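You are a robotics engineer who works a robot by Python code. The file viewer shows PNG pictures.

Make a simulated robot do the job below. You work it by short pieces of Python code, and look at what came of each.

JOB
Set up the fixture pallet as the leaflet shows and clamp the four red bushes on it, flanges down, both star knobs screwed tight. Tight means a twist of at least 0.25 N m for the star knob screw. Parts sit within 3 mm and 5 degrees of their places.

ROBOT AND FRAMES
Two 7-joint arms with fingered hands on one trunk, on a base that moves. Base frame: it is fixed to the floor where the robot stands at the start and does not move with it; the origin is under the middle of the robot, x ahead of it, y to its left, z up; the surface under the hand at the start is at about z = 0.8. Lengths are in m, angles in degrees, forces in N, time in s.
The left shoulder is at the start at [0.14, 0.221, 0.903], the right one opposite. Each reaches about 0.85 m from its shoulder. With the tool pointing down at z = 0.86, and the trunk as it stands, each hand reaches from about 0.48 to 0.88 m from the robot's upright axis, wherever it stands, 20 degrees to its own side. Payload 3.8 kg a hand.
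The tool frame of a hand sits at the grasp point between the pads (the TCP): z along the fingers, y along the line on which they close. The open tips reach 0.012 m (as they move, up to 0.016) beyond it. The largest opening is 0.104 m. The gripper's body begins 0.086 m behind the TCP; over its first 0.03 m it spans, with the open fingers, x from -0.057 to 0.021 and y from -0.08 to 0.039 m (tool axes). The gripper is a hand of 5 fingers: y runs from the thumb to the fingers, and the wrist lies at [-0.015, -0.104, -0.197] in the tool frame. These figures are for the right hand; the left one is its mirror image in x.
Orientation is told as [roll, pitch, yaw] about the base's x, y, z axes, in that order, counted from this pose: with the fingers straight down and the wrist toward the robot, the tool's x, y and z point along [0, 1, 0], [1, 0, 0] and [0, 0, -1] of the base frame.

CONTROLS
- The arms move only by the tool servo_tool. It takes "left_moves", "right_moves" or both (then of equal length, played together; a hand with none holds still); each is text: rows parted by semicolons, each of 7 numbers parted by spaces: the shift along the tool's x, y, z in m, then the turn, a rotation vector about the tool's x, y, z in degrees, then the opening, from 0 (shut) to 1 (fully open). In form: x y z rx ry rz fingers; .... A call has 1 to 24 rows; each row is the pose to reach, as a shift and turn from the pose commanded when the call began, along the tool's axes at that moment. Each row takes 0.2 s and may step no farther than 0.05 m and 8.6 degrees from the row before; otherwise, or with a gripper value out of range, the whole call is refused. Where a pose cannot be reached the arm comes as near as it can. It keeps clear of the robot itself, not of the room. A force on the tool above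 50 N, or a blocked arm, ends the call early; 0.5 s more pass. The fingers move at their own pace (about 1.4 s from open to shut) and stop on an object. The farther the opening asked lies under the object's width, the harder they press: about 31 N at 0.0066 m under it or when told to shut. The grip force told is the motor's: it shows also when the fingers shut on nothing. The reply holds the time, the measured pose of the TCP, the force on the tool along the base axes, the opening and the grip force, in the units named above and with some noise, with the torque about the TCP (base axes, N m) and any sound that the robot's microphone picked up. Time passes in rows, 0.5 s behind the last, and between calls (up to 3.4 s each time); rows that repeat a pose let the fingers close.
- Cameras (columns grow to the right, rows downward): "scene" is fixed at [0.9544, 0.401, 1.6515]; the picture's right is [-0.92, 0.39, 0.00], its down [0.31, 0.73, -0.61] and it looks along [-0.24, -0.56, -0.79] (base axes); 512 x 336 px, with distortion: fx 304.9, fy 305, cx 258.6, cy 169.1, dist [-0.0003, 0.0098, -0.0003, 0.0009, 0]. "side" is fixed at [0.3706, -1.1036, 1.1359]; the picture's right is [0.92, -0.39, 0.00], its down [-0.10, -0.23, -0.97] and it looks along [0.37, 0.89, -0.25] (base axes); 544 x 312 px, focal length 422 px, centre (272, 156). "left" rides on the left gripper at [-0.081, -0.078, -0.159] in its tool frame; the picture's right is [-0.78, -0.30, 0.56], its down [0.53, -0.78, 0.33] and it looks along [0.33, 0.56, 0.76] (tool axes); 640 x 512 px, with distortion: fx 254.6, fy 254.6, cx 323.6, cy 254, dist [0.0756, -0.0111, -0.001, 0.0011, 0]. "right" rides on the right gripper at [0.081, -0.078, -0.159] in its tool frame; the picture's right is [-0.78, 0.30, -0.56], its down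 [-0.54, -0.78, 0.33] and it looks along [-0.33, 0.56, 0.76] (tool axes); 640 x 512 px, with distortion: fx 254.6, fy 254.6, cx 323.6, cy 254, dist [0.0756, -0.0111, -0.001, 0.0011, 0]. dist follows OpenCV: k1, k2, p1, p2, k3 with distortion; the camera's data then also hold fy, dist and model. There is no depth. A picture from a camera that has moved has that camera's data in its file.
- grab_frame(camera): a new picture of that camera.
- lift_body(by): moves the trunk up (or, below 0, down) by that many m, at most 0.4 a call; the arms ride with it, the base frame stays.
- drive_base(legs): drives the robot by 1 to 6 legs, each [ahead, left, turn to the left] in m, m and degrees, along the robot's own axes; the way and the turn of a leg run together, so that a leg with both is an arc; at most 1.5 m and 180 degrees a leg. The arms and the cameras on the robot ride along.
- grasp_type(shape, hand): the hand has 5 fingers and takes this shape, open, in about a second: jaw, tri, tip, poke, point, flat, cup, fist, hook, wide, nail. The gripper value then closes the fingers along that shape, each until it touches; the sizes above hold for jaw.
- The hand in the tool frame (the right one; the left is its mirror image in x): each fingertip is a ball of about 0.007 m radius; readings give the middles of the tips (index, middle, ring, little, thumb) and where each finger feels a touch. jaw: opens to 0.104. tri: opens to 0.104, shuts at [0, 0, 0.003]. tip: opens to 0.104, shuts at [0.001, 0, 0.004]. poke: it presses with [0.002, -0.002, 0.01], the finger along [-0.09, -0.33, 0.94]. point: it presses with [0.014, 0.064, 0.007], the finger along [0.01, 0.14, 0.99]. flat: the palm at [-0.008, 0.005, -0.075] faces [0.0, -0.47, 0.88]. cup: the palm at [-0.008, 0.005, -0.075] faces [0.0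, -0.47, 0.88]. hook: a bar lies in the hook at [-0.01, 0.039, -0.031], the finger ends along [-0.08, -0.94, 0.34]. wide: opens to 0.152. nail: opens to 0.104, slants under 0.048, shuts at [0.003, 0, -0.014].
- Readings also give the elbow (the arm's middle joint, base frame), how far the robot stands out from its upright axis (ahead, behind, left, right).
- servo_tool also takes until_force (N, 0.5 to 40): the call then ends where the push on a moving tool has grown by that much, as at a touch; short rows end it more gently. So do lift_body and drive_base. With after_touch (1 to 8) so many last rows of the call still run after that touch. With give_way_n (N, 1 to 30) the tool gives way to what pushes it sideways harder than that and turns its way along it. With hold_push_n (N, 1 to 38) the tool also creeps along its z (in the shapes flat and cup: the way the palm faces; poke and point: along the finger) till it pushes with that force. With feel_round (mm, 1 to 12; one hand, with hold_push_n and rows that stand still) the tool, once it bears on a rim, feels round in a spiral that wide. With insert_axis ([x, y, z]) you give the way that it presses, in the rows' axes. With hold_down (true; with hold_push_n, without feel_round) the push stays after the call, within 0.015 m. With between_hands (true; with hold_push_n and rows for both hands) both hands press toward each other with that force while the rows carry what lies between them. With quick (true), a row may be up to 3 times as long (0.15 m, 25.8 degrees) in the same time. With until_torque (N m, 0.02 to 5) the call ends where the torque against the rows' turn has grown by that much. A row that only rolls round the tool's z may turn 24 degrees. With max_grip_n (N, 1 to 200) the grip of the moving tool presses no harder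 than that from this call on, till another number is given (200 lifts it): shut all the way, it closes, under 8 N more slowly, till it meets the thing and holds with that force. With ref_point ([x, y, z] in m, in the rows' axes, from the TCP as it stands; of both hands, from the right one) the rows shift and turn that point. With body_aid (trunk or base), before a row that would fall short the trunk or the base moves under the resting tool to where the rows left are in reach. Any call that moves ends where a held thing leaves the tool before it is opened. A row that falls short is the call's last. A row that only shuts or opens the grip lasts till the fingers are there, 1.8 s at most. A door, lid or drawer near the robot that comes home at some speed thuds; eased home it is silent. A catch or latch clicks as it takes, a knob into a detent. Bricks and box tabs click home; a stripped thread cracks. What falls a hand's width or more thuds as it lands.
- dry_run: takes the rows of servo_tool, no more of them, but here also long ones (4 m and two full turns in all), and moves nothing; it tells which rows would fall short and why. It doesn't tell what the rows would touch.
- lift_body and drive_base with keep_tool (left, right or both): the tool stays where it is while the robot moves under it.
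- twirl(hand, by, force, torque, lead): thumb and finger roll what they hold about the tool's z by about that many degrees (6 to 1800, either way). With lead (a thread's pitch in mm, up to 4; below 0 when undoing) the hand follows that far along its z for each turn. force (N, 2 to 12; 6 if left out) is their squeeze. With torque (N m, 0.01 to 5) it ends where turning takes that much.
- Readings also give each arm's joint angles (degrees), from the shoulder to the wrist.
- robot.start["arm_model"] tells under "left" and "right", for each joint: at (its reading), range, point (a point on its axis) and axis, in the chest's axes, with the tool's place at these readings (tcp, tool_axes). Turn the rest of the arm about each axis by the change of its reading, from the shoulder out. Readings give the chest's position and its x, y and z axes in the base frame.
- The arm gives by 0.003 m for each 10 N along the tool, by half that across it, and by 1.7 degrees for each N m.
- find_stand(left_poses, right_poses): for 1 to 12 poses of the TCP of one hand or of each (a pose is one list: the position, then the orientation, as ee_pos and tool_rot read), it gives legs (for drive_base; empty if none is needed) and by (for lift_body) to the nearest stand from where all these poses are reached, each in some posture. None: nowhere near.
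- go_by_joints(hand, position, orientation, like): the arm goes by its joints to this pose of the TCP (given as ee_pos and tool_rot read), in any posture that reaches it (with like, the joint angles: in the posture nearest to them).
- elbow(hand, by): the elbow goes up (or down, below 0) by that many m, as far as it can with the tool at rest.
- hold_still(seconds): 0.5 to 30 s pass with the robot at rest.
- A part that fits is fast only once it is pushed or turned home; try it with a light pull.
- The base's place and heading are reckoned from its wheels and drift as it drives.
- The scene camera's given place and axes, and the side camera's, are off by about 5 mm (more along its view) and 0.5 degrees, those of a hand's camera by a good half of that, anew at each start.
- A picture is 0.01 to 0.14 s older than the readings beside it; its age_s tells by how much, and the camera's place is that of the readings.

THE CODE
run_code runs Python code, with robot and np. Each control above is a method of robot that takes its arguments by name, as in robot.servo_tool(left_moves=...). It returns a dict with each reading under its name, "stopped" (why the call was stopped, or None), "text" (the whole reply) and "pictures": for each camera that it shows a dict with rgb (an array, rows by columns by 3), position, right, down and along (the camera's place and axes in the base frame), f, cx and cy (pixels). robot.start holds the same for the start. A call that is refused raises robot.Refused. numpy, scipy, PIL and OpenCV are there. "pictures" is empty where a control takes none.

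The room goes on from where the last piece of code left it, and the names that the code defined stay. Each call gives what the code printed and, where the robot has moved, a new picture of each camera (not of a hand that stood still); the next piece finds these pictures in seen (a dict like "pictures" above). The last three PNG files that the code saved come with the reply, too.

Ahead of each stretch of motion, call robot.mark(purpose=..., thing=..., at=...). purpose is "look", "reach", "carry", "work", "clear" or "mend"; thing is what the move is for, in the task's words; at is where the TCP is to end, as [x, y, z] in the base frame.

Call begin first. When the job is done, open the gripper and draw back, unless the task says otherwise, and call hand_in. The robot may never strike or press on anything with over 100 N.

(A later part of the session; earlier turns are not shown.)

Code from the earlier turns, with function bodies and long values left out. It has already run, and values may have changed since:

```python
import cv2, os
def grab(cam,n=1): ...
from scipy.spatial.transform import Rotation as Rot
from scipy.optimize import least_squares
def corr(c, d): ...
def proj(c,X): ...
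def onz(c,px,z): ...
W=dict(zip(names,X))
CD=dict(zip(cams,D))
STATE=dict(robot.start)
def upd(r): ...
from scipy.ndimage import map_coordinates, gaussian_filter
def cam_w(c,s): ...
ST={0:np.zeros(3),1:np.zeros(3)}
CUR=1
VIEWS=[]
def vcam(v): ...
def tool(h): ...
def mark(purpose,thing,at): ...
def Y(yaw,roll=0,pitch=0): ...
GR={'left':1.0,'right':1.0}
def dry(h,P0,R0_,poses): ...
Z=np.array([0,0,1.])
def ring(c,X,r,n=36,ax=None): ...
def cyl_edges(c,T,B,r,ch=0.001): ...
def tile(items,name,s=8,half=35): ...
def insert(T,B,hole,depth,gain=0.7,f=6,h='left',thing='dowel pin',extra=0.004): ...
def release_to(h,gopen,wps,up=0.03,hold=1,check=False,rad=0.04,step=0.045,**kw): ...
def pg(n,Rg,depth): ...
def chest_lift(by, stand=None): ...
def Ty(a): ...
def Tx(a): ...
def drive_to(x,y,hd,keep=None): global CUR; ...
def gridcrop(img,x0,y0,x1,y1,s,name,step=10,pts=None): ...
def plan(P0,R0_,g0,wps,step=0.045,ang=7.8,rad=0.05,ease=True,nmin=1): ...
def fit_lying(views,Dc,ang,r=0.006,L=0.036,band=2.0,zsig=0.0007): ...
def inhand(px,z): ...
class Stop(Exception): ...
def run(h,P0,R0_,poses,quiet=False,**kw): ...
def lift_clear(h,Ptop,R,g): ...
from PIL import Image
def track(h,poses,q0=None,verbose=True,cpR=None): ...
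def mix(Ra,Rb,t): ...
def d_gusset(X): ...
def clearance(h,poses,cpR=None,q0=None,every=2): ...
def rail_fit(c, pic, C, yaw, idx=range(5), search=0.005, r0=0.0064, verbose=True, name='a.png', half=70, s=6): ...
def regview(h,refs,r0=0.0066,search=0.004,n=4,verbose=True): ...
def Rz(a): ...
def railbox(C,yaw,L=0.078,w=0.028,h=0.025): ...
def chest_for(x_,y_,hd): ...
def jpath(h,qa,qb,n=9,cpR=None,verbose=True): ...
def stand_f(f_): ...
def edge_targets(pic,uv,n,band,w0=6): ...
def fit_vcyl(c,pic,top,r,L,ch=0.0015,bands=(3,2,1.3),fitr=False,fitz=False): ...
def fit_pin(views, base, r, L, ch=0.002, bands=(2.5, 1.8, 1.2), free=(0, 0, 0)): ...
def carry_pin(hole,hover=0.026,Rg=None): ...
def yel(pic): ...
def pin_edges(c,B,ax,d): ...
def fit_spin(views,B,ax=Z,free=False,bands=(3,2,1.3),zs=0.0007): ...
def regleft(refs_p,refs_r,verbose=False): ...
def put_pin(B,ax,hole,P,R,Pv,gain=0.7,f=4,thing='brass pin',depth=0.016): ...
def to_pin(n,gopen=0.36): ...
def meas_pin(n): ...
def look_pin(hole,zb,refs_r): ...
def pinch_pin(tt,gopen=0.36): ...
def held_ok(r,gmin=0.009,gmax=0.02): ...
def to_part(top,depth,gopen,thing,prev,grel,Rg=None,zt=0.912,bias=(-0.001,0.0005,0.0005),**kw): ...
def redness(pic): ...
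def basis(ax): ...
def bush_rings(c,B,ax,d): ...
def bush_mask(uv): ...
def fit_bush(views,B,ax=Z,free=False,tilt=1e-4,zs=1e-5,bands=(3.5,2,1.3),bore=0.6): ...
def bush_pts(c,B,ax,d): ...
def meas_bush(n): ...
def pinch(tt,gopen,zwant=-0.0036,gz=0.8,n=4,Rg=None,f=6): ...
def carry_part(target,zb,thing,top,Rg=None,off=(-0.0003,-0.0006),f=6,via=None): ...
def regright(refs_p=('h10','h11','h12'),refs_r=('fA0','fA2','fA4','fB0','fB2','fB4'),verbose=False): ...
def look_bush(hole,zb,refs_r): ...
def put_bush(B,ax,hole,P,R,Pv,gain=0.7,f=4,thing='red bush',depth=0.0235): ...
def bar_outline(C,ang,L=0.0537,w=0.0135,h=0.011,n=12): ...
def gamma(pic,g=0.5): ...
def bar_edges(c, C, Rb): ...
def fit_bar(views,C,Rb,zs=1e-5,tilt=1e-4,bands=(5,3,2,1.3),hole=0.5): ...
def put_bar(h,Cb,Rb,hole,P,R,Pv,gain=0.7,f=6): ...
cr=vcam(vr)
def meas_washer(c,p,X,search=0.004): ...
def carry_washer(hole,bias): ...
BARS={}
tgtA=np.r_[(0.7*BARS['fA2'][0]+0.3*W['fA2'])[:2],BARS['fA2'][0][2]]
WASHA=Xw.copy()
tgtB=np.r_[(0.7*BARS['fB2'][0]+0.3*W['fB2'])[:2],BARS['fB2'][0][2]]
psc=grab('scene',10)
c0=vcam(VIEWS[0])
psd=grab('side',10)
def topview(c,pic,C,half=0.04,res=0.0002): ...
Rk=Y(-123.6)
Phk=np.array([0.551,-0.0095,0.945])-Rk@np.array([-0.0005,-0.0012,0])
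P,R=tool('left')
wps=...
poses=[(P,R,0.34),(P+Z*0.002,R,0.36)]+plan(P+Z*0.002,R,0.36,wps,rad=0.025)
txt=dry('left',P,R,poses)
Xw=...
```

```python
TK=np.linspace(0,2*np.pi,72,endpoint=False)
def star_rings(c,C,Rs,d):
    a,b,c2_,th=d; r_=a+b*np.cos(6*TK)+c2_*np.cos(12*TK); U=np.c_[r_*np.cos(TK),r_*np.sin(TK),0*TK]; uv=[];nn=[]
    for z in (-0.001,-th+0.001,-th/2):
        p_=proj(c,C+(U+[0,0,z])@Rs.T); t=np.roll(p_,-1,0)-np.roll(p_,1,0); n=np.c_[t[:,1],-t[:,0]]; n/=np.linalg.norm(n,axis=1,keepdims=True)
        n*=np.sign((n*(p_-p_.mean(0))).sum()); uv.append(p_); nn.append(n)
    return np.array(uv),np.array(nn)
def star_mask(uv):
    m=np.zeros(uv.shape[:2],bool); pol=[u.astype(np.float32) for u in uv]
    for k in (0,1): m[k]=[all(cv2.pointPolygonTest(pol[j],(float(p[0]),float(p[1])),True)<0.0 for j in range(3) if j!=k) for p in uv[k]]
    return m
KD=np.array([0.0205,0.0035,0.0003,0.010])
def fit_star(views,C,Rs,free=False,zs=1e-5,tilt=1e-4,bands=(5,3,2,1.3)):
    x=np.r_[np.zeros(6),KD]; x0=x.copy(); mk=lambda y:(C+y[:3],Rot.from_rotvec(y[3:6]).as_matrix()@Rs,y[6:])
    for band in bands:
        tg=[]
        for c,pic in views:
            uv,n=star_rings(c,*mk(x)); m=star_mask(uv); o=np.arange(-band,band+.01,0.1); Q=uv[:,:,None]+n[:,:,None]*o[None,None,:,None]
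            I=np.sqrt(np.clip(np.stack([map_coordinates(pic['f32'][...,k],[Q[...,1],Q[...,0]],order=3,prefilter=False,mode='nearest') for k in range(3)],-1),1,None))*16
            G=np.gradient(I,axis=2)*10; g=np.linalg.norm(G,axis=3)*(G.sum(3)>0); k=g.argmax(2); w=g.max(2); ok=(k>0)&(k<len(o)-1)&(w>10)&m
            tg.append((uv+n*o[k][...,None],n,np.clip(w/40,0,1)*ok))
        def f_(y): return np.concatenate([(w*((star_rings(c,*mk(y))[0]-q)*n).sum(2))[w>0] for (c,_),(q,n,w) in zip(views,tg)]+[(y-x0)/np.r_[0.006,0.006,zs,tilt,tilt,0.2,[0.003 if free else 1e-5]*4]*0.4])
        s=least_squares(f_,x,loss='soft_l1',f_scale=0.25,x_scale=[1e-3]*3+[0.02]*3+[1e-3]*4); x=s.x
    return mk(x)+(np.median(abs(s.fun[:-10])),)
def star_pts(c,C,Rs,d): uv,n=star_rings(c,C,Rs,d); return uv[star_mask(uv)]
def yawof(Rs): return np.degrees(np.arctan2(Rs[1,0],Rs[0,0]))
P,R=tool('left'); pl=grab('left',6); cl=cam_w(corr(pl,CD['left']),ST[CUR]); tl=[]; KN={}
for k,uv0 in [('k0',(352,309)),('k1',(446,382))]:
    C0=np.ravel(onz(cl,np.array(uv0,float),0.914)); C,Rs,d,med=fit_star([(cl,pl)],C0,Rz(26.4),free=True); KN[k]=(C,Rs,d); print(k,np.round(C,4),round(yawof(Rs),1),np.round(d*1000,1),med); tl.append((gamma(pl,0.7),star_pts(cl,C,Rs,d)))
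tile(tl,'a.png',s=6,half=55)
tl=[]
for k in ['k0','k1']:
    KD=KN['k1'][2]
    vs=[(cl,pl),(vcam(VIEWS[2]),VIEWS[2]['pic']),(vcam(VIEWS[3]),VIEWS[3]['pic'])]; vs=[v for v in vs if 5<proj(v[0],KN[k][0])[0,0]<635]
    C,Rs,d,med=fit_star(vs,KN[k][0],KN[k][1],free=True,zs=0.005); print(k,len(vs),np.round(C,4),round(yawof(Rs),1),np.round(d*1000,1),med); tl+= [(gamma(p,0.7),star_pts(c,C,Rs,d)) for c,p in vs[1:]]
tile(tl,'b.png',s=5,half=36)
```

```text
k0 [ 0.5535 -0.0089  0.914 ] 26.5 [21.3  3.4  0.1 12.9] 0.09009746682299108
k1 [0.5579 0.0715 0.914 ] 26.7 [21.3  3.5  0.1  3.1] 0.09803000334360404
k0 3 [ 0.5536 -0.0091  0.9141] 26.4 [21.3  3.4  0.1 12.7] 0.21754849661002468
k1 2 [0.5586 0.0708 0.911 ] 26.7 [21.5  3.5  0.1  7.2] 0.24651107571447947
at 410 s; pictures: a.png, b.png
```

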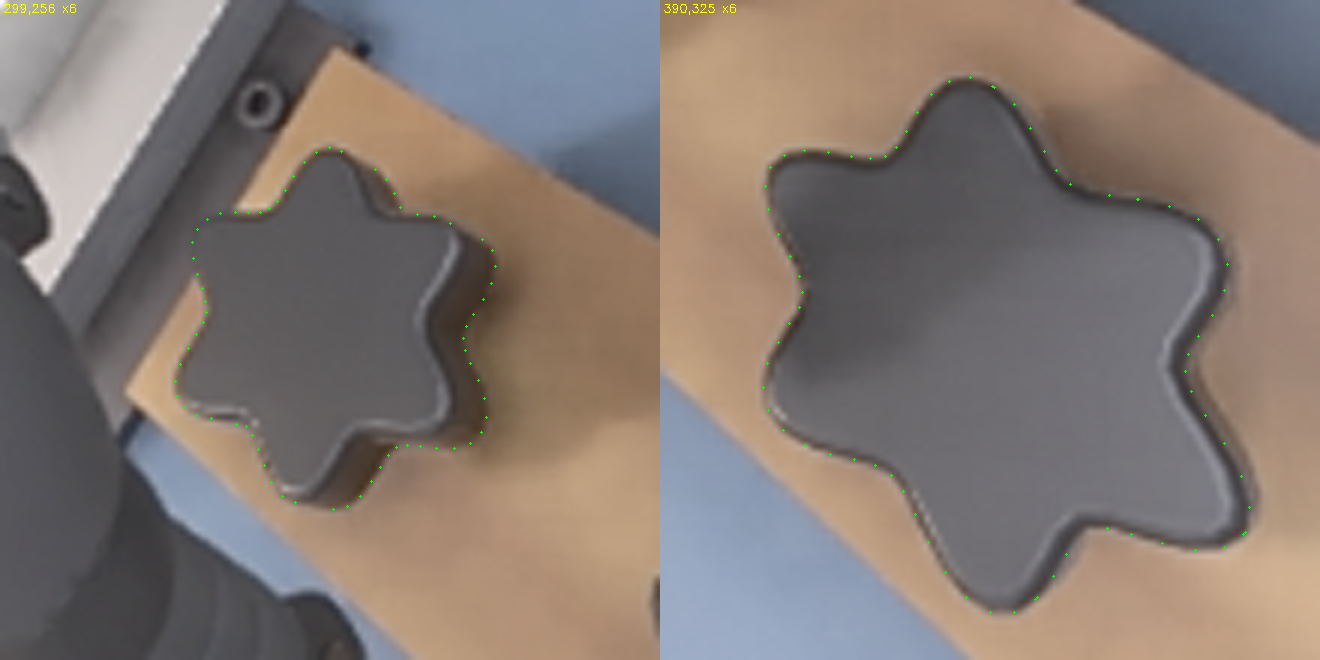

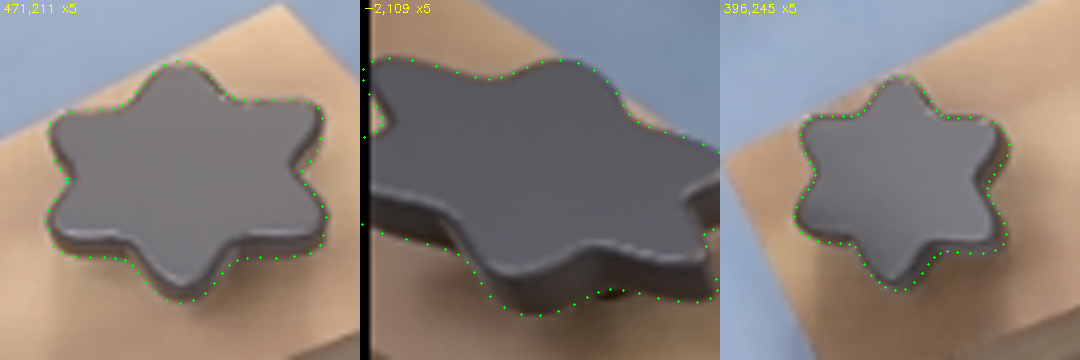

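```python
KD=np.array([0.0213,0.0034,0.0001,0.0127]); Rk=Y(-123.5)
def meas_knob(C0,Rs0):
    P,R=tool('left'); pl=grab('left',5); cl=cam_w(corr(pl,CD['left']),ST[CUR])
    C,Rs,d,med=fit_star([(cl,pl)],C0,Rs0,bands=(4,2.5,1.5)); tt=R.T@(C-P)
    print(np.round(C,4),'yaw %.1f med %.2f'%(yawof(Rs),med),'top in tool',np.round(tt*1000,1)); tile([(gamma(pl,0.7),star_pts(cl,C,Rs,d))],'b.png',s=6,half=60); return tt,C,Rs
Pg=KN['k0'][0]-Z*0.006-Rk@np.array([-0.0003,-0.001,0.0034]); mark('reach','star knob',Pg)
r=run('left',P,R,[(Pg+Z*z,Rk,g) for z,g in [(0.029,0.85),(0.022,0.72),(0.014,0.62),(0.007,0.6),(0.002,0.6),(0,0.6)]],max_grip_n=8)
tt,Ck,Rs=meas_knob(KN['k0'][0],KN['k0'][1])
```

```text
t=411.3 stop=None P=[ 0.5521 -0.0096  0.9083] rpy=[   0.1    0.1 -123.8] F=[-0.2, 0.5, 0.0] T=[-0.01, 0.0, -0.02] gap=0.063 gf=0.0 q=[93.0, 73.7, -85.4, 131.7, 112.9, -62.4, -46.3] elb=[0.5544, 0.3936, 1.1108]
   | left joints allow a turn about the tool's z of: [160.0, -30.0]
[ 0.5532 -0.0084  0.914 ] yaw 26.9 med 0.22 top in tool [ 0.3 -1.7 -5.7]
at 411 s; pictures: scene, left, side, b.png
```

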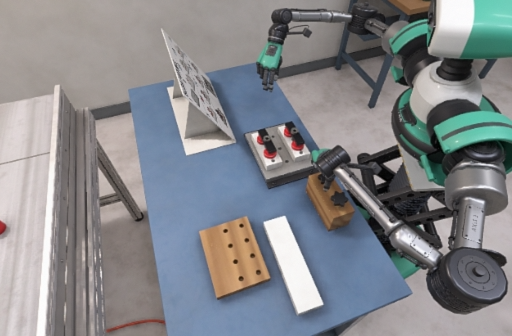

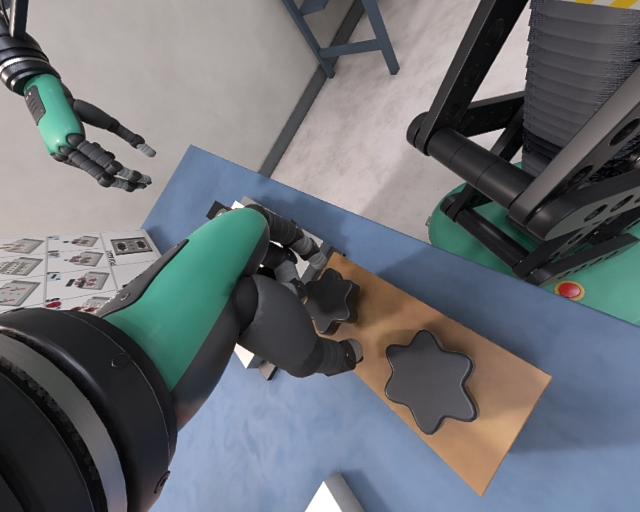

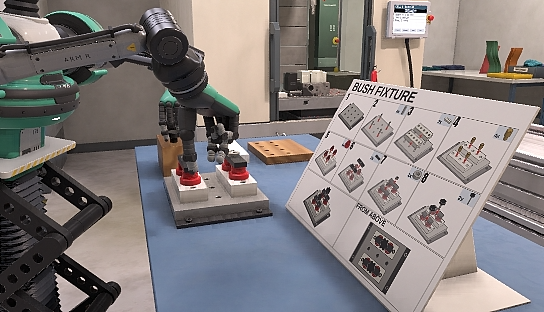

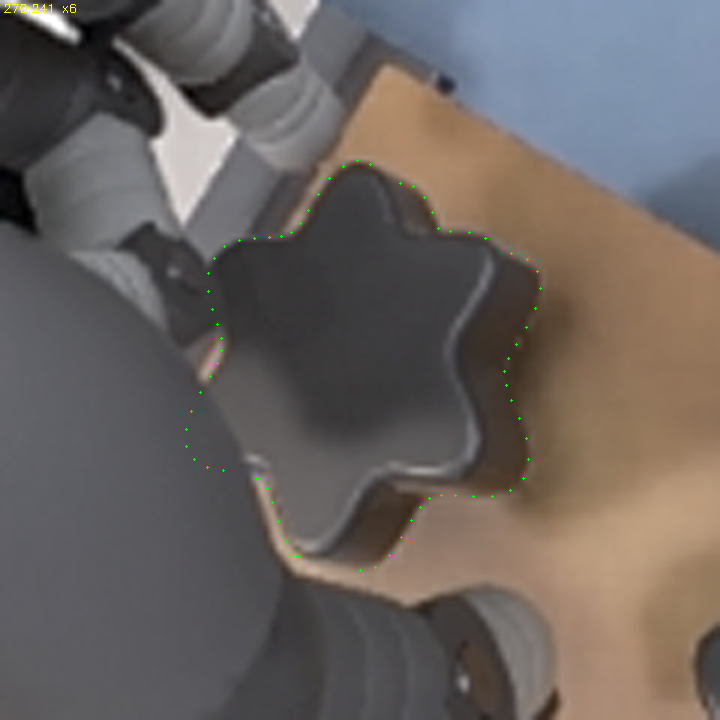

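```python
r=pinch(tt,0.6,zwant=-0.003,gz=0.7,n=5,Rg=Rk,f=8)
tt,Ck,Rs=meas_knob(Ck,Rs)
```

```text
t=414.0 stop=None P=[ 0.5535 -0.0111  0.9105] rpy=[   0.1    0.1 -123.3] F=[-0.5, -0.8, -0.1] T=[-0.02, 0.0, 0.0] gap=0.0312 gf=7.7 q=[93.1, 73.9, -85.1, 131.6, 113.1, -62.5, -46.0] elb=[0.5529, 0.3962, 1.1101]
   | left_mean force: [-0.24, -0.57, -0.02]
   | left_touch: [[-0.0002, 0.017, 0.0037], -, -, -, [0.0007, -0.0219, 0.0035]]
   | right_mean force: [-0.01, 0.02, -0.22]
   | left joints allow a turn about the tool's z of: [160.0, -30.0]
[ 0.5 -1.9  0.3] [0.0, 0.0211, 0.0041] [0.0001, -0.0262, 0.0029]
[ 0.554 -0.009  0.914] yaw 27.6 med 0.19 top in tool [-0.8 -2.  -3.5]
at 414 s; pictures: scene, left, side, b.png
```

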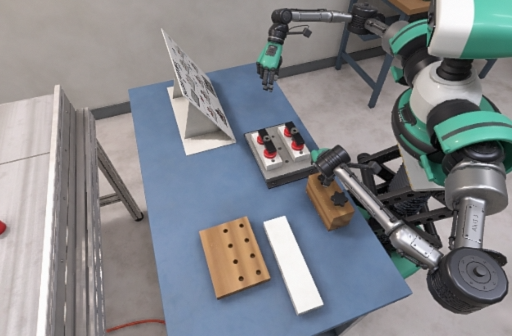

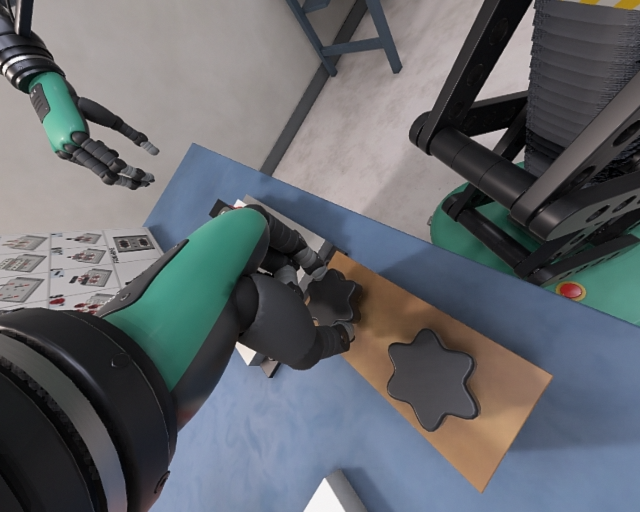

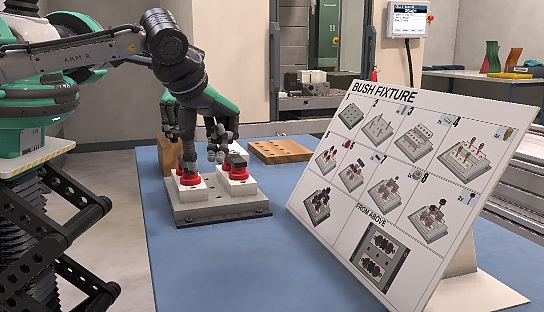

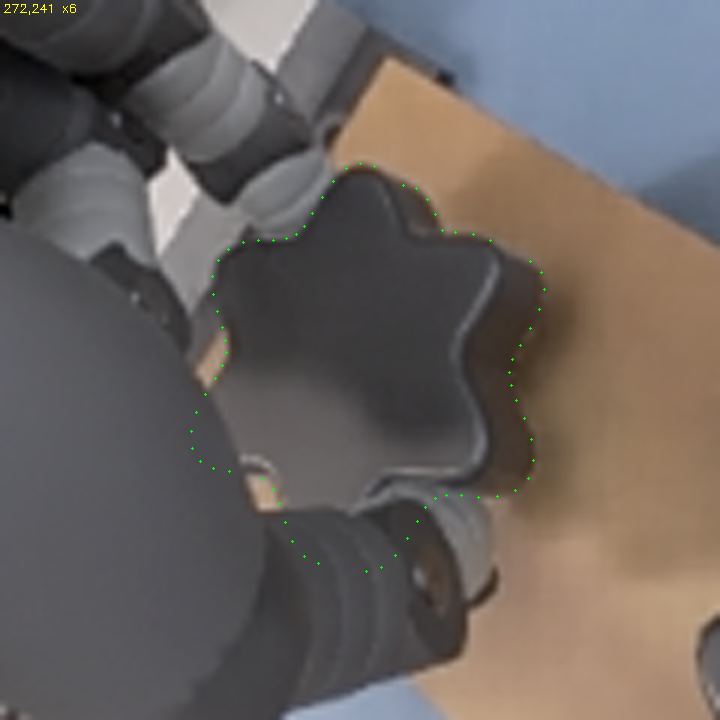

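```python
P,R=tool('left'); Kt=R.T@(Ck-P); Rst=R.T@Rs
mark('carry','star knob',np.r_[W['fA2'][:2],1.02])
zs=np.cumsum([0.002,0.005,0.009,0.013,0.015,0.016,0.016,0.016,0.013,0.008,0.003])
r=run('left',P,R,[(P+Z*z,R,0) for z in zs],max_grip_n=8)
P,R=tool('left'); psd=grab('side',6); pl=grab('left',6); cl=cam_w(corr(pl,CD['left']),ST[CUR]); Ck=P+R@Kt
ax_=np.array([Ck-Z*z for z in np.arange(0,0.121,0.01)])
tile([(gamma(pl,0.7),proj(cl,ax_))],'a.png',s=7,half=60); tile([(gamma(psd,0.7),proj(vcam(VIEWS[1]),ax_))],'b.png',s=10,half=40)
```

```text
t=416.6 stop=None P=[ 0.5541 -0.0109  1.0292] rpy=[  -0.4    0.  -123.3] F=[-0.3, -0.6, -1.1] T=[-0.01, -0.02, 0.03] gap=0.0304 gf=7.3 q=[105.2, 70.6, -75.7, 127.3, 126.5, -75.1, -38.6] elb=[0.5665, 0.3838, 1.1398]
   | left_touch: [[-0.0003, 0.0173, 0.0044], -, -, -, [0.0012, -0.022, 0.0028]]
   | left joints allow a turn about the tool's z of: [150.0, -40.0]
at 417 s; pictures: scene, left, side, a.png, b.png
```

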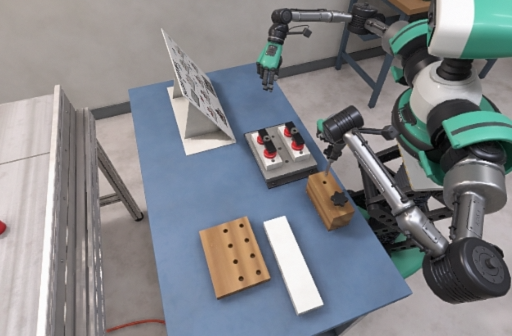

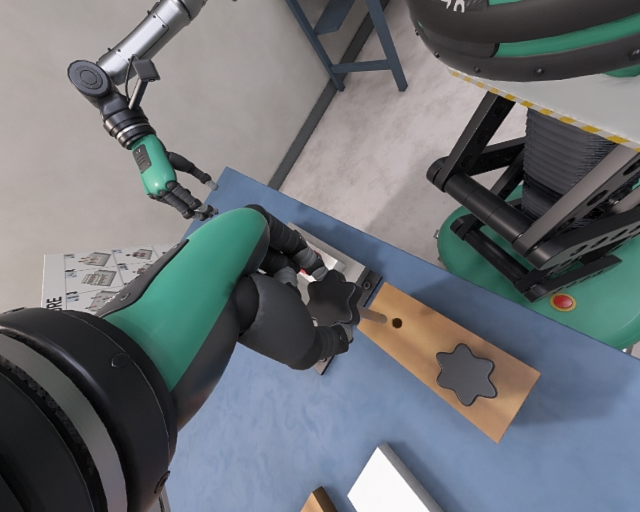

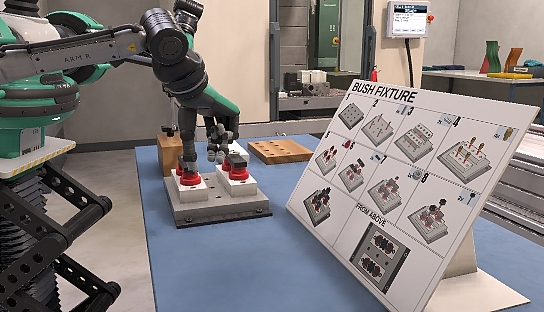

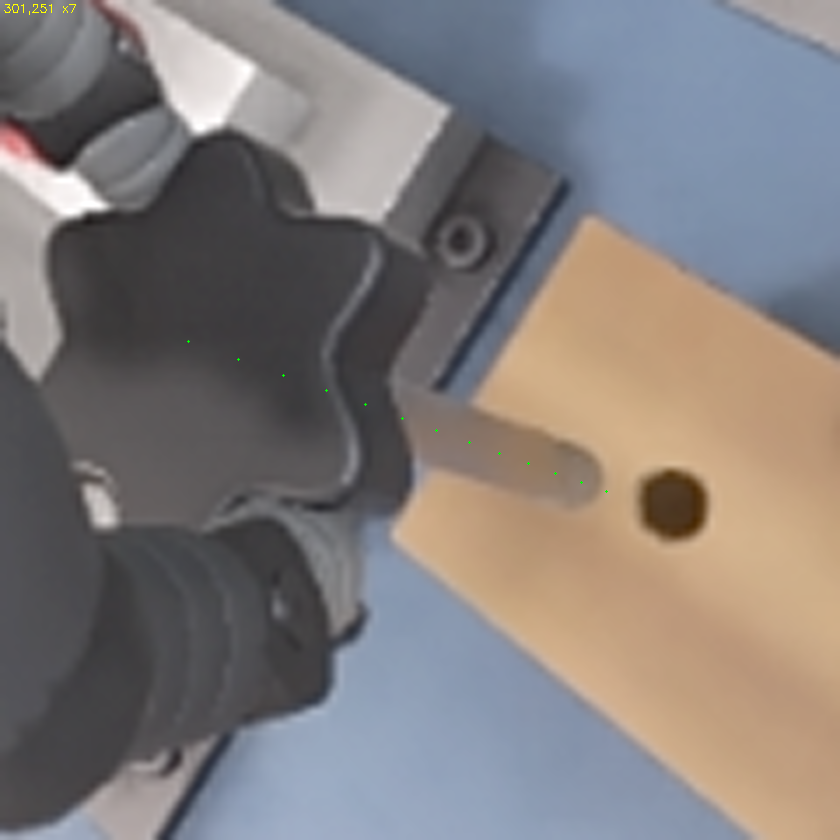

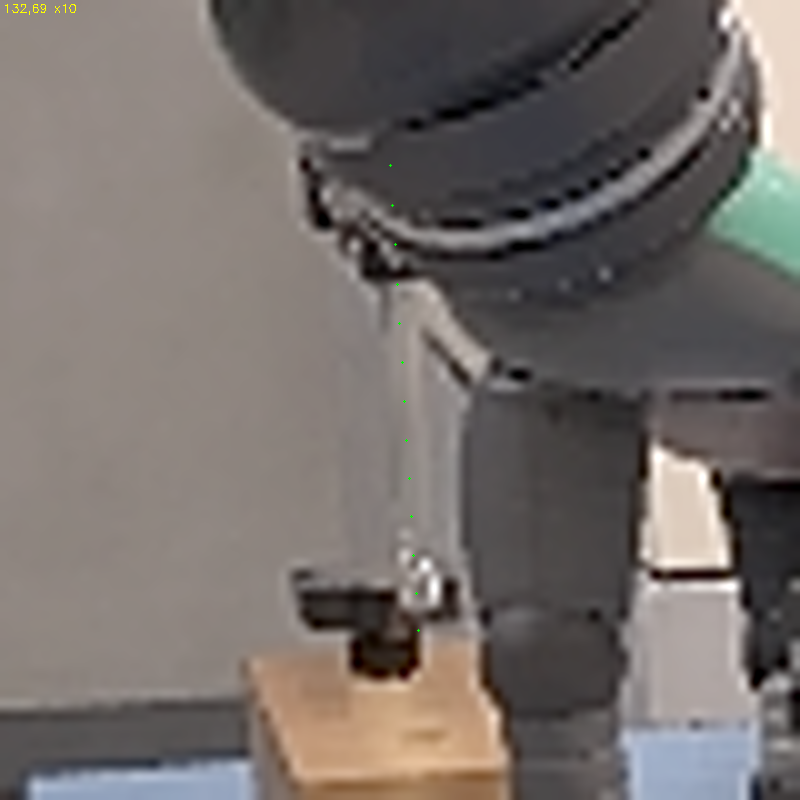

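```python
KL=0.113; ZW=BARS['fA2'][0][2]+0.0087
Rk2=Y(-60); holeA=np.r_[(0.6*WASHA+0.4*W['fA2'])[:2],ZW]
Ph=holeA+Z*(KL+0.007)-Rk2@Kt
wps=[(np.array([0.60,-0.11,1.034]),Y(-100),0),(Ph+np.array([-0.005,0.012,0.008]),Rk2,0),(Ph,Rk2,0)]
poses=plan(P,R,0,wps,rad=0.02,step=0.03,ang=6.5)
txt=dry('left',P,R,poses+[(Ph-Z*0.09,Rk2,0)]); print(len(poses),txt[:200]); o_=clearance('left',poses,every=3)
if 'every row' in txt:
    mark('carry','star knob',Ph); r=run('left',P,R,poses,max_grip_n=8)
    cl,pl,P,R,Pv,Rv=regleft(['h10','h11','h12'],['fA0','fB0','fB4','fA4'],verbose=True); pr=grab('right',8)
    Ck=Pv+Rv@Kt; T_=Ck-Z*0.07; B_=Ck-Z*KL
    tile([(gamma(p,0.8),np.vstack([cyl_edges(c,T_,B_,0.006,0.002)[0][::2],ring(c,holeA,0.0064)[::2]])) for c,p in [(cl,pl),(cr,pr)]],'a.png',s=9,half=40)
```

```text
14 every row is in reach
left fingertips at the last pose, as now bent (base frame): [[0.658, -0.251, 0.926], [0.654, -0.226, 0.989], [0.667, -0.217, 0.996], [0.676, -0.21, 1.0], [0.635, -0.21, 0.927]]
0 [ 0.56  -0.023  1.03 ] [106  68 -76 126 124 -74 -35] e 0.000 leaf hand 0.380 arm 0.506 gus 0.449 zmin 1.100 wr [0.63 0.06 1.23] el [0.57 0.37 1.14]
3 [ 0.595 -0.099  1.033] [109  56 -81 118 111 -66 -14] e 0.000 leaf hand 0.307 arm 0.457 gus 0.372 zmin 1.103 wr [ 0.63 -0.    1.23] el [0.6  0.32 1.15]
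6 [ 0.616 -0.153  1.032] [112  47 -85 114  97 -63  11] e 0.000 leaf hand 0.259 arm 0.427 gus 0.325 zmin 1.102 wr [ 0.62 -0.05  1.23] el [0.62 0.28 1.17]
9 [ 0.634 -0.204  1.03 ] [115  37 -89 108  85 -64  35] e 0.000 leaf hand 0.221 arm 0.398 gus 0.286 zmin 1.100 wr [ 0.61 -0.1   1.23] el [0.62 0.22 1.19]
12 [ 0.646 -0.236  1.022] [115  30 -91 101  80 -65  43] e 0.000 leaf hand 0.194 arm 0.373 gus 0.257 zmin 1.092 wr [ 0.61 -0.14  1.22] el [0.62 0.19 1.19]
13 [ 0.647 -0.238  1.021] [115  30 -91 101  80 -65  43] e 0.000 leaf hand 0.192 arm 0.370 gus 0.255 zmin 1.091 wr [ 0.61 -0.14  1.22] el [0.62 0.19 1.19]
t=419.7 stop=None P=[ 0.6454 -0.2378  1.0195] rpy=[  0.2  -0.  -60.1] F=[0.1, 0.4, -0.8] T=[-0.02, 0.01, -0.01] gap=0.0319 gf=8.1 q=[117.1, 29.6, -93.8, 101.7, 81.1, -63.2, 43.1] elb=[0.622, 0.1931, 1.1974]
   | left_touch: [[0.0003, 0.0173, 0.0036], -, -, -, [0.0, -0.0221, 0.0036]]
   | left joints allow a turn about the tool's z of: [120.0, -140.0]
left h10 [-1.41 -0.54] r 6.82 med 0.09 ok 1.00 True
left h11 [-1.43 -0.89] r 6.68 med 0.09 ok 1.00 True
left h12 [-1.39 -1.06] r 6.61 med 0.10 ok 1.00 True
left fA0 [-0.45 -0.44] r 6.87 med 0.10 ok 0.62 False
left fB0 [-0.48 -0.2 ] r 6.84 med 0.09 ok 0.54 False
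left fB4 [-1.82  0.29] r 6.67 med 0.21 ok 0.73 False
left fA4 [-1.43 -0.14] r 6.17 med 0.11 ok 0.69 False
obs ['h10', 'h11', 'h12'] max res px 0.23 dP [1.  0.6 0. ] dR [ 0.05 -0.12  0.01]
at 420 s; pictures: scene, left, side, a.png
```

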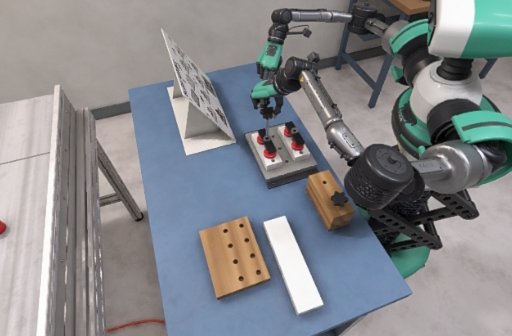

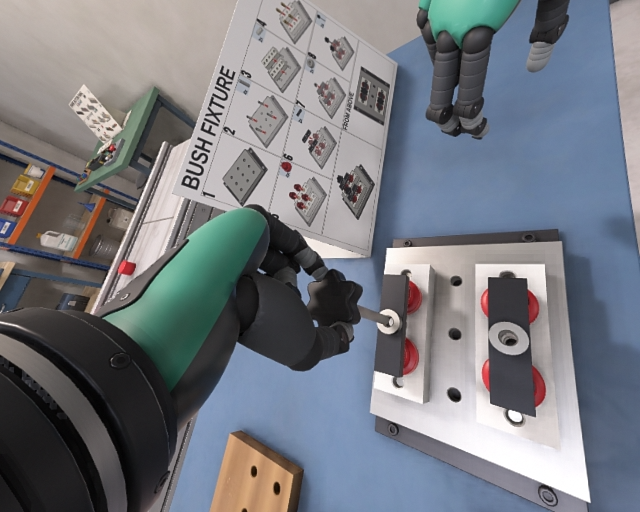

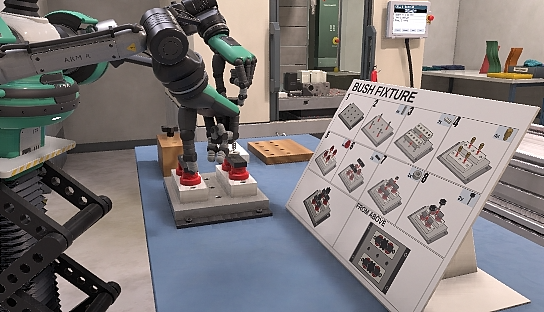

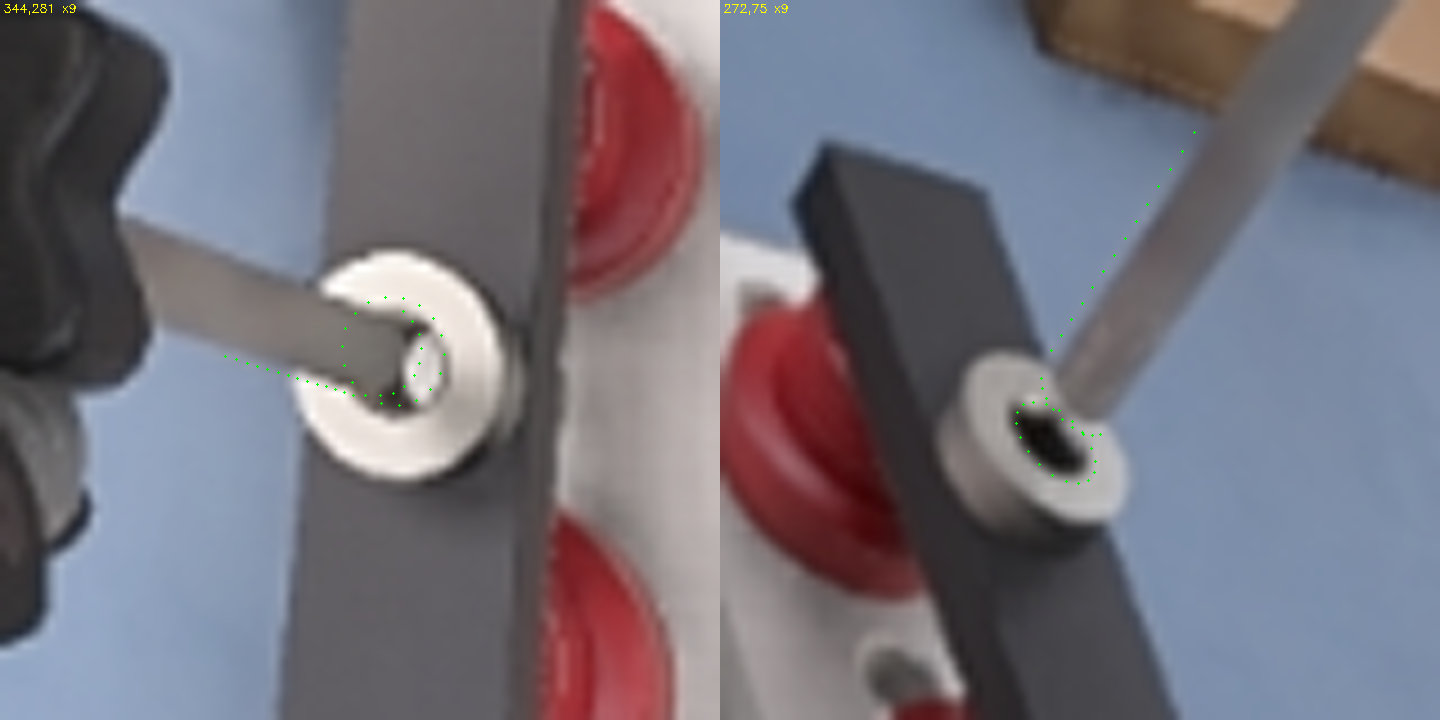

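```python
def shank_edges(c,B,T_,r_,t0=0.07,t1=0.5,n=18):
    ax=(T_-B)/np.linalg.norm(T_-B); d=(T_+B)/2-c['position']; s=np.cross(ax,d); s/=np.linalg.norm(s)
    X=B+np.outer(np.linspace(t0,t1,n),T_-B); pts=np.vstack([X+r_*s,X-r_*s]); nr=np.vstack([np.tile(s,(n,1)),np.tile(-s,(n,1))])
    uv=proj(c,pts); nn=proj(c,pts+1e-4*nr)-uv; return uv,nn/np.linalg.norm(nn,axis=1,keepdims=True)
def fit_shank(views,B,T_,r_=0.005,bands=(3,2,1.3),rs=0.001):
    x=np.r_[B[:2],T_[:2],r_]; x0=x.copy(); mk=lambda y:(np.r_[y[:2],B[2]],np.r_[y[2:4],T_[2]],y[4])
    for band in bands:
        tg=[]
        for c,pic in views:
            uv,n=shank_edges(c,*mk(x)); q,w=edge_targets(pic,uv,n,band); w=w*((uv[:,1]>4)&(uv[:,0]>4)); tg.append((q,n,w))
        def f_(y): return np.concatenate([w*((shank_edges(c,*mk(y))[0]-q)*n).sum(1) for (c,_),(q,n,w) in zip(views,tg)]+[(y-x0)/np.r_[0.005,0.005,0.0006,0.0006,rs]*0.6])
        s=least_squares(f_,x,loss='cauchy',f_scale=0.4,x_scale=1e-3); x=s.x
    return mk(x)+(np.median(abs(s.fun[:-5])),)
def look_screw(hole,refs_r,refs_p=('h10','h11','h12')):
    cl,pl,P,R,Pv,Rv=regleft(list(refs_p),refs_r); pr=grab('right',8); vs=[(cl,pl),(cr,pr)]
    Xw,_,_,med=fit_pin(vs,hole-Z*0.0087,0.013,0.0087,ch=0.0003,bands=(2.5,1.5,1),free=(1,0,0)); Xw=Xw+Z*0.0087
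    Ck,Rs,_,m2=fit_star([(cl,pl)],Pv+Rv@Kt,Rv@Rst,bands=(2.5,1.5))
    B,T_,r_,m3=fit_shank(vs,Ck-Z*KL,Ck)
    print('washer vs aim',np.round((Xw-hole)*1000,1),'%.2f'%med,'| head in tool',np.round(Rv.T@(Ck-Pv)*1000,1),'| tip-washer',np.round((B-Xw)*1000,1),'head-washer',np.round((T_-Xw)[:2]*1000,1),'r %.1f med %.2f'%(r_*1000,m3))
    tile([(gamma(p,0.8),np.vstack([shank_edges(c,B,T_,r_,0,0.4)[0],cyl_edges(c,Xw,Xw-Z*0.0087,0.013,0.0003)[0]])) for c,p in vs],'a.png',s=9,half=40)
    return B,T_,Xw,P,R,Pv
B,T_,Xw,P,R,Pv=look_screw(holeA,[]); print(np.round((Xw-W['fA2'])[:2]*1000,1),np.round((Xw-BARS['fA2'][0])[:2]*1000,1),np.round((W['h21']-W['fA2'])[:2]*1000,1))
```

```text
obs ['h10', 'h11', 'h12'] max res px 0.22 dP [1.  0.6 0. ] dR [ 0.05 -0.12  0.01]
washer vs aim [-0.   1.5 -0.3] 0.09 | head in tool [-0.5 -2.1 -3.5] | tip-washer [-0.1 -0.3  6. ] head-washer [-0.7 -0.9] r 4.7 med 0.09
[-0.9  2.7] [0.3 1.2] [-0.5  0. ]
at 420 s; pictures: a.png
```

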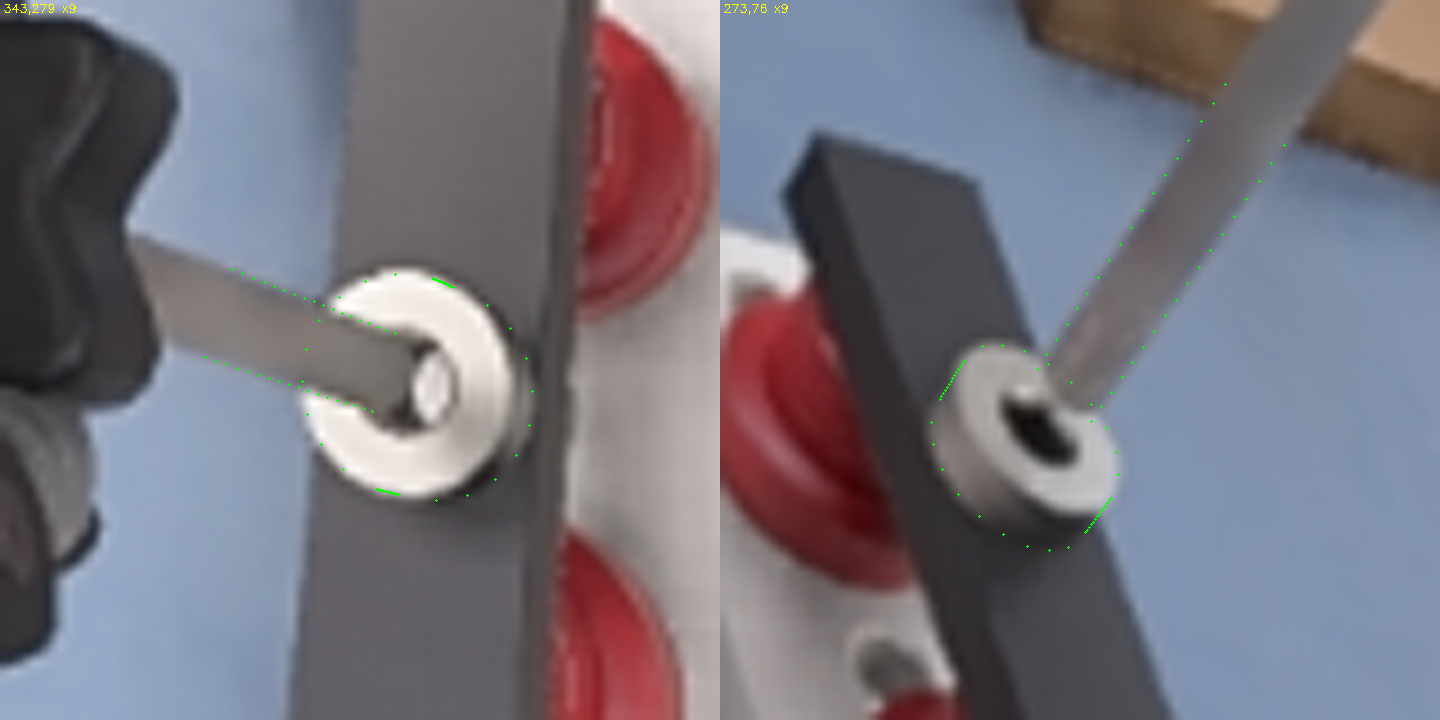

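```python
def put_screw(B,T_,Xw,P,R,Pv,goal,f=4):
    z0=B[2]-Xw[2]; d1=np.r_[(Xw-B)[:2]*0.6+0.3*(goal-Xw)[:2],0]; d2=np.r_[(goal-T_)[:2],0]
    zs=[0.002,-0.002,-0.006,-0.011,-0.016,-0.022,-0.03,-0.038,-0.045,-0.05,-0.055,-0.062,-0.069,-0.073,-0.076,-0.079,-0.082,-0.085]
    poses=[(P+Z*(z-z0)+d1+(d2-d1)*np.clip((-z-0.012)/0.03,0,1),R,0) for z in zs]
    mark('work','star knob',poses[-3][0])
    r=run('left',P,R,poses,until_force=f)
    P2,R2=tool('left'); print('tip below washer top mm',np.round((P[2]-P2[2]-z0)*1000,1),'shift',np.round((P2-P)[:2]*1000,1),'wanted',np.round(d2[:2]*1000,1)); return r
goalA=(W['h21']+W['fA2'])/2
r=put_screw(B,T_,Xw,P,R,Pv,goalA)
pr=grab('right',8); psd=grab('side',6)
tile([(gamma(pr,0.6),proj(cr,holeA))],'a.png',s=8,half=60)
```

```text
t=424.6 stop=stopped in row 18 (left hand): the force on the tool changed by as much as was asked; the commanded pose now lies on the row's line, as far along as the tool got P=[ 0.648  -0.2388  0.9319] rpy=[  0.2  -0.  -60.2] F=[-0.6, 1.0, 1.2] T=[0.04, 0.0, 0.01] gap=0.0317 gf=7.6 q=[110.1, 29.6, -99.8, 103.7, 70.4, -56.2, 48.4] elb=[0.6297, 0.1917, 1.1647]
   | left_touch: [[0.0, 0.0154, 0.0038], -, -, -, [-0.0003, -0.0203, 0.0016]]
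   | left joints allow a turn about the tool's z of: [130.0, -150.0]
   | stopped in row 18 (left hand): the force on the tool changed by as much as was asked; the commanded pose now lies on the row's line, as far along as the tool got
tip below washer top mm 81.6 shift [ 2.6 -1.1] wanted [ 1.4 -1.7]
at 425 s; pictures: scene, left, side, a.png
```

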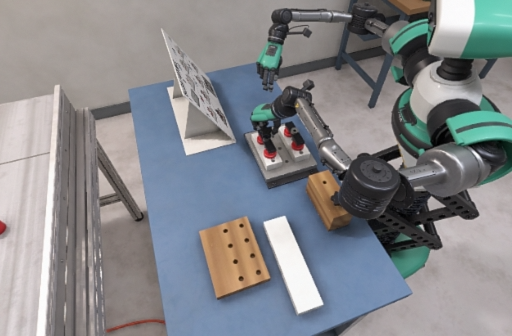

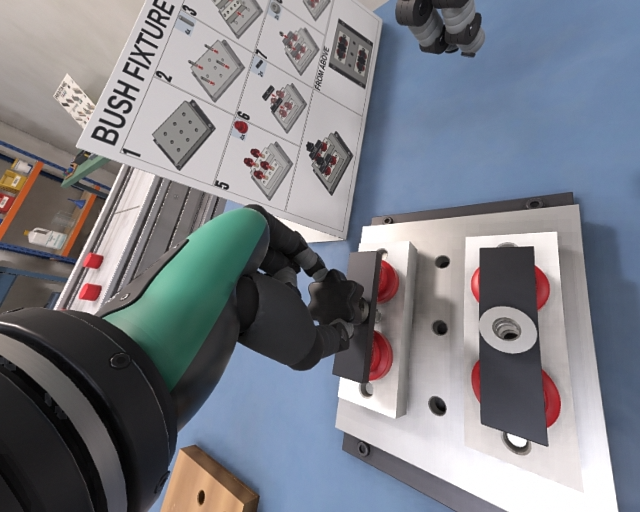

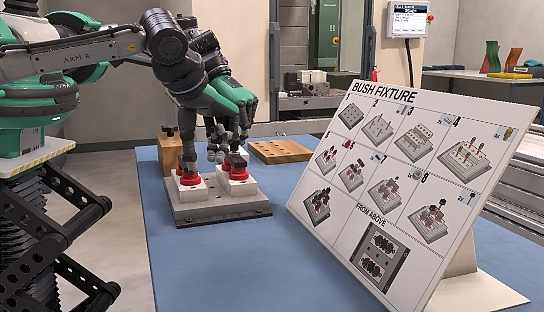

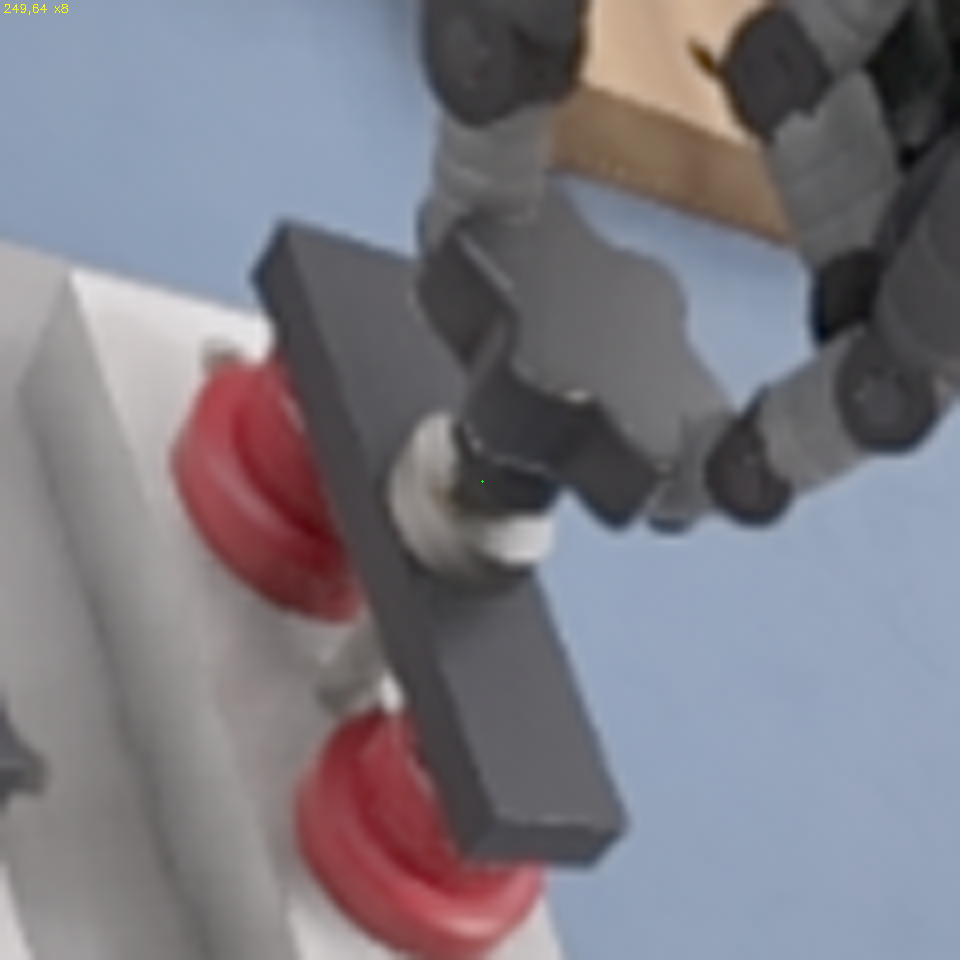

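```python
def knob_state(C0,Rs0,refs_p=('h10','h11','h12'),refs_r=(),name='a.png',scan=False):
    cl,pl,P,R,Pv,Rv=regleft(list(refs_p),list(refs_r)); pr=grab('right',8); vs=[(cl,pl),(cr,pr)]
    best=None
    for a in (range(0,60,10) if scan else [0]):
        o=fit_star(vs,C0,Rz(a)@Rs0,zs=0.004,tilt=0.01,bands=(3,2,1.3)); 
        sc=0
        for c,p in vs:
            uv,n=star_rings(c,*o[:3]); m=star_mask(uv); q,w=edge_targets(p,uv[m],n[m],1.0); sc+=w.sum()
        if best is None or sc>best[0]: best=(sc,o)
    C,Rs,d,med=best[1]; print('knob top',np.round(C,4),'yaw %.1f med %.2f'%(yawof(Rs),med),'in tool',np.round(Rv.T@(C-Pv)*1000,1))
    tile([(gamma(p,0.6),star_pts(c,C,Rs,d)) for c,p in vs],name,s=7,half=48); return C,Rs
P,R=tool('left'); C_a,Rs_a=knob_state(P+R@Kt,R@Rst,name='b.png')
mark('work','star knob',P-Z*0.003)
r=upd(robot.twirl(hand='left',by=720,force=8,torque=0.35,lead=1.5)); print(r['text'])
```

```text
obs ['h10', 'h12'] max res px 0.14 dP [ 0.8 -0.3  0.4] dR [-0.04 -0.07  0.02]
knob top [ 0.6456 -0.2371  0.9369] yaw 90.2 med 0.24 in tool [-1.7 -3.3 -4.6]
time_s: 474.2
left_ee_pos: [0.6488, -0.2353, 0.9302]
left_tool_rot: [0.3, 0.1, -60.0]
left_force: [-0.3, 1.0, 0.4]
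left_ft_torque: [-0.02, 0.0, -0.01]
left_finger_gap: 0.0395
left_gripper_force: 0.1
left_shape: tip
left_fingertips: [[-0.0008, 0.0241, 0.0039], [0.0084, -0.0028, -0.0512], [0.0257, -0.006, -0.0596], [0.0357, -0.0069, -0.0649], [0.0007, -0.0278, 0.0029]]
left_touch: [[0.004, 0.021, 0.0044], -, -, -, [0.0012, -0.0251, 0.0032]]
left_joint angles: [109.8, 29.7, -99.9, 103.7, 70.1, -56.0, 48.4]
left_elbow: [0.6287, 0.1875, 1.1599]
right_ee_pos: [0.5318, -0.4391, 0.947]
right_tool_rot: [0.1, -0.3, 43.4]
right_force: [-0.7, 0.4, 0.0]
right_ft_torque: [-0.02, 0.0, -0.02]
right_finger_gap: 0.0508
right_gripper_force: 0.0
right_shape: tri
right_fingertips: [[0.0086, 0.0335, 0.0047], [-0.0096, 0.0323, 0.0035], [-0.0256, -0.0067, -0.055], [-0.0362, -0.0092, -0.0607], [0.0001, -0.0337, 0.0031]]
right_joint angles: [78.9, 69.1, -60.5, 97.0, 109.8, -73.5, -45.1]
right_elbow: [0.1418, -0.4909, 1.0901]
trunk travel left (down, up): [-0.201, 0.255]
robot x, y, heading: [0.1892, 0.0219, -25.7]
stands out: [0.58, 0.35, 0.405, 0.555]
chest position: [0.2067, 0.0166, 1.1268]
chest axes: [[0.8867, -0.4299, -0.1704], [0.4363, 0.8998, 0.0002], [0.1532, -0.0746, 0.9854]]
fingers rolled: 717.0
strokes: 25
at 474 s; pictures: scene, left, side, b.png
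```

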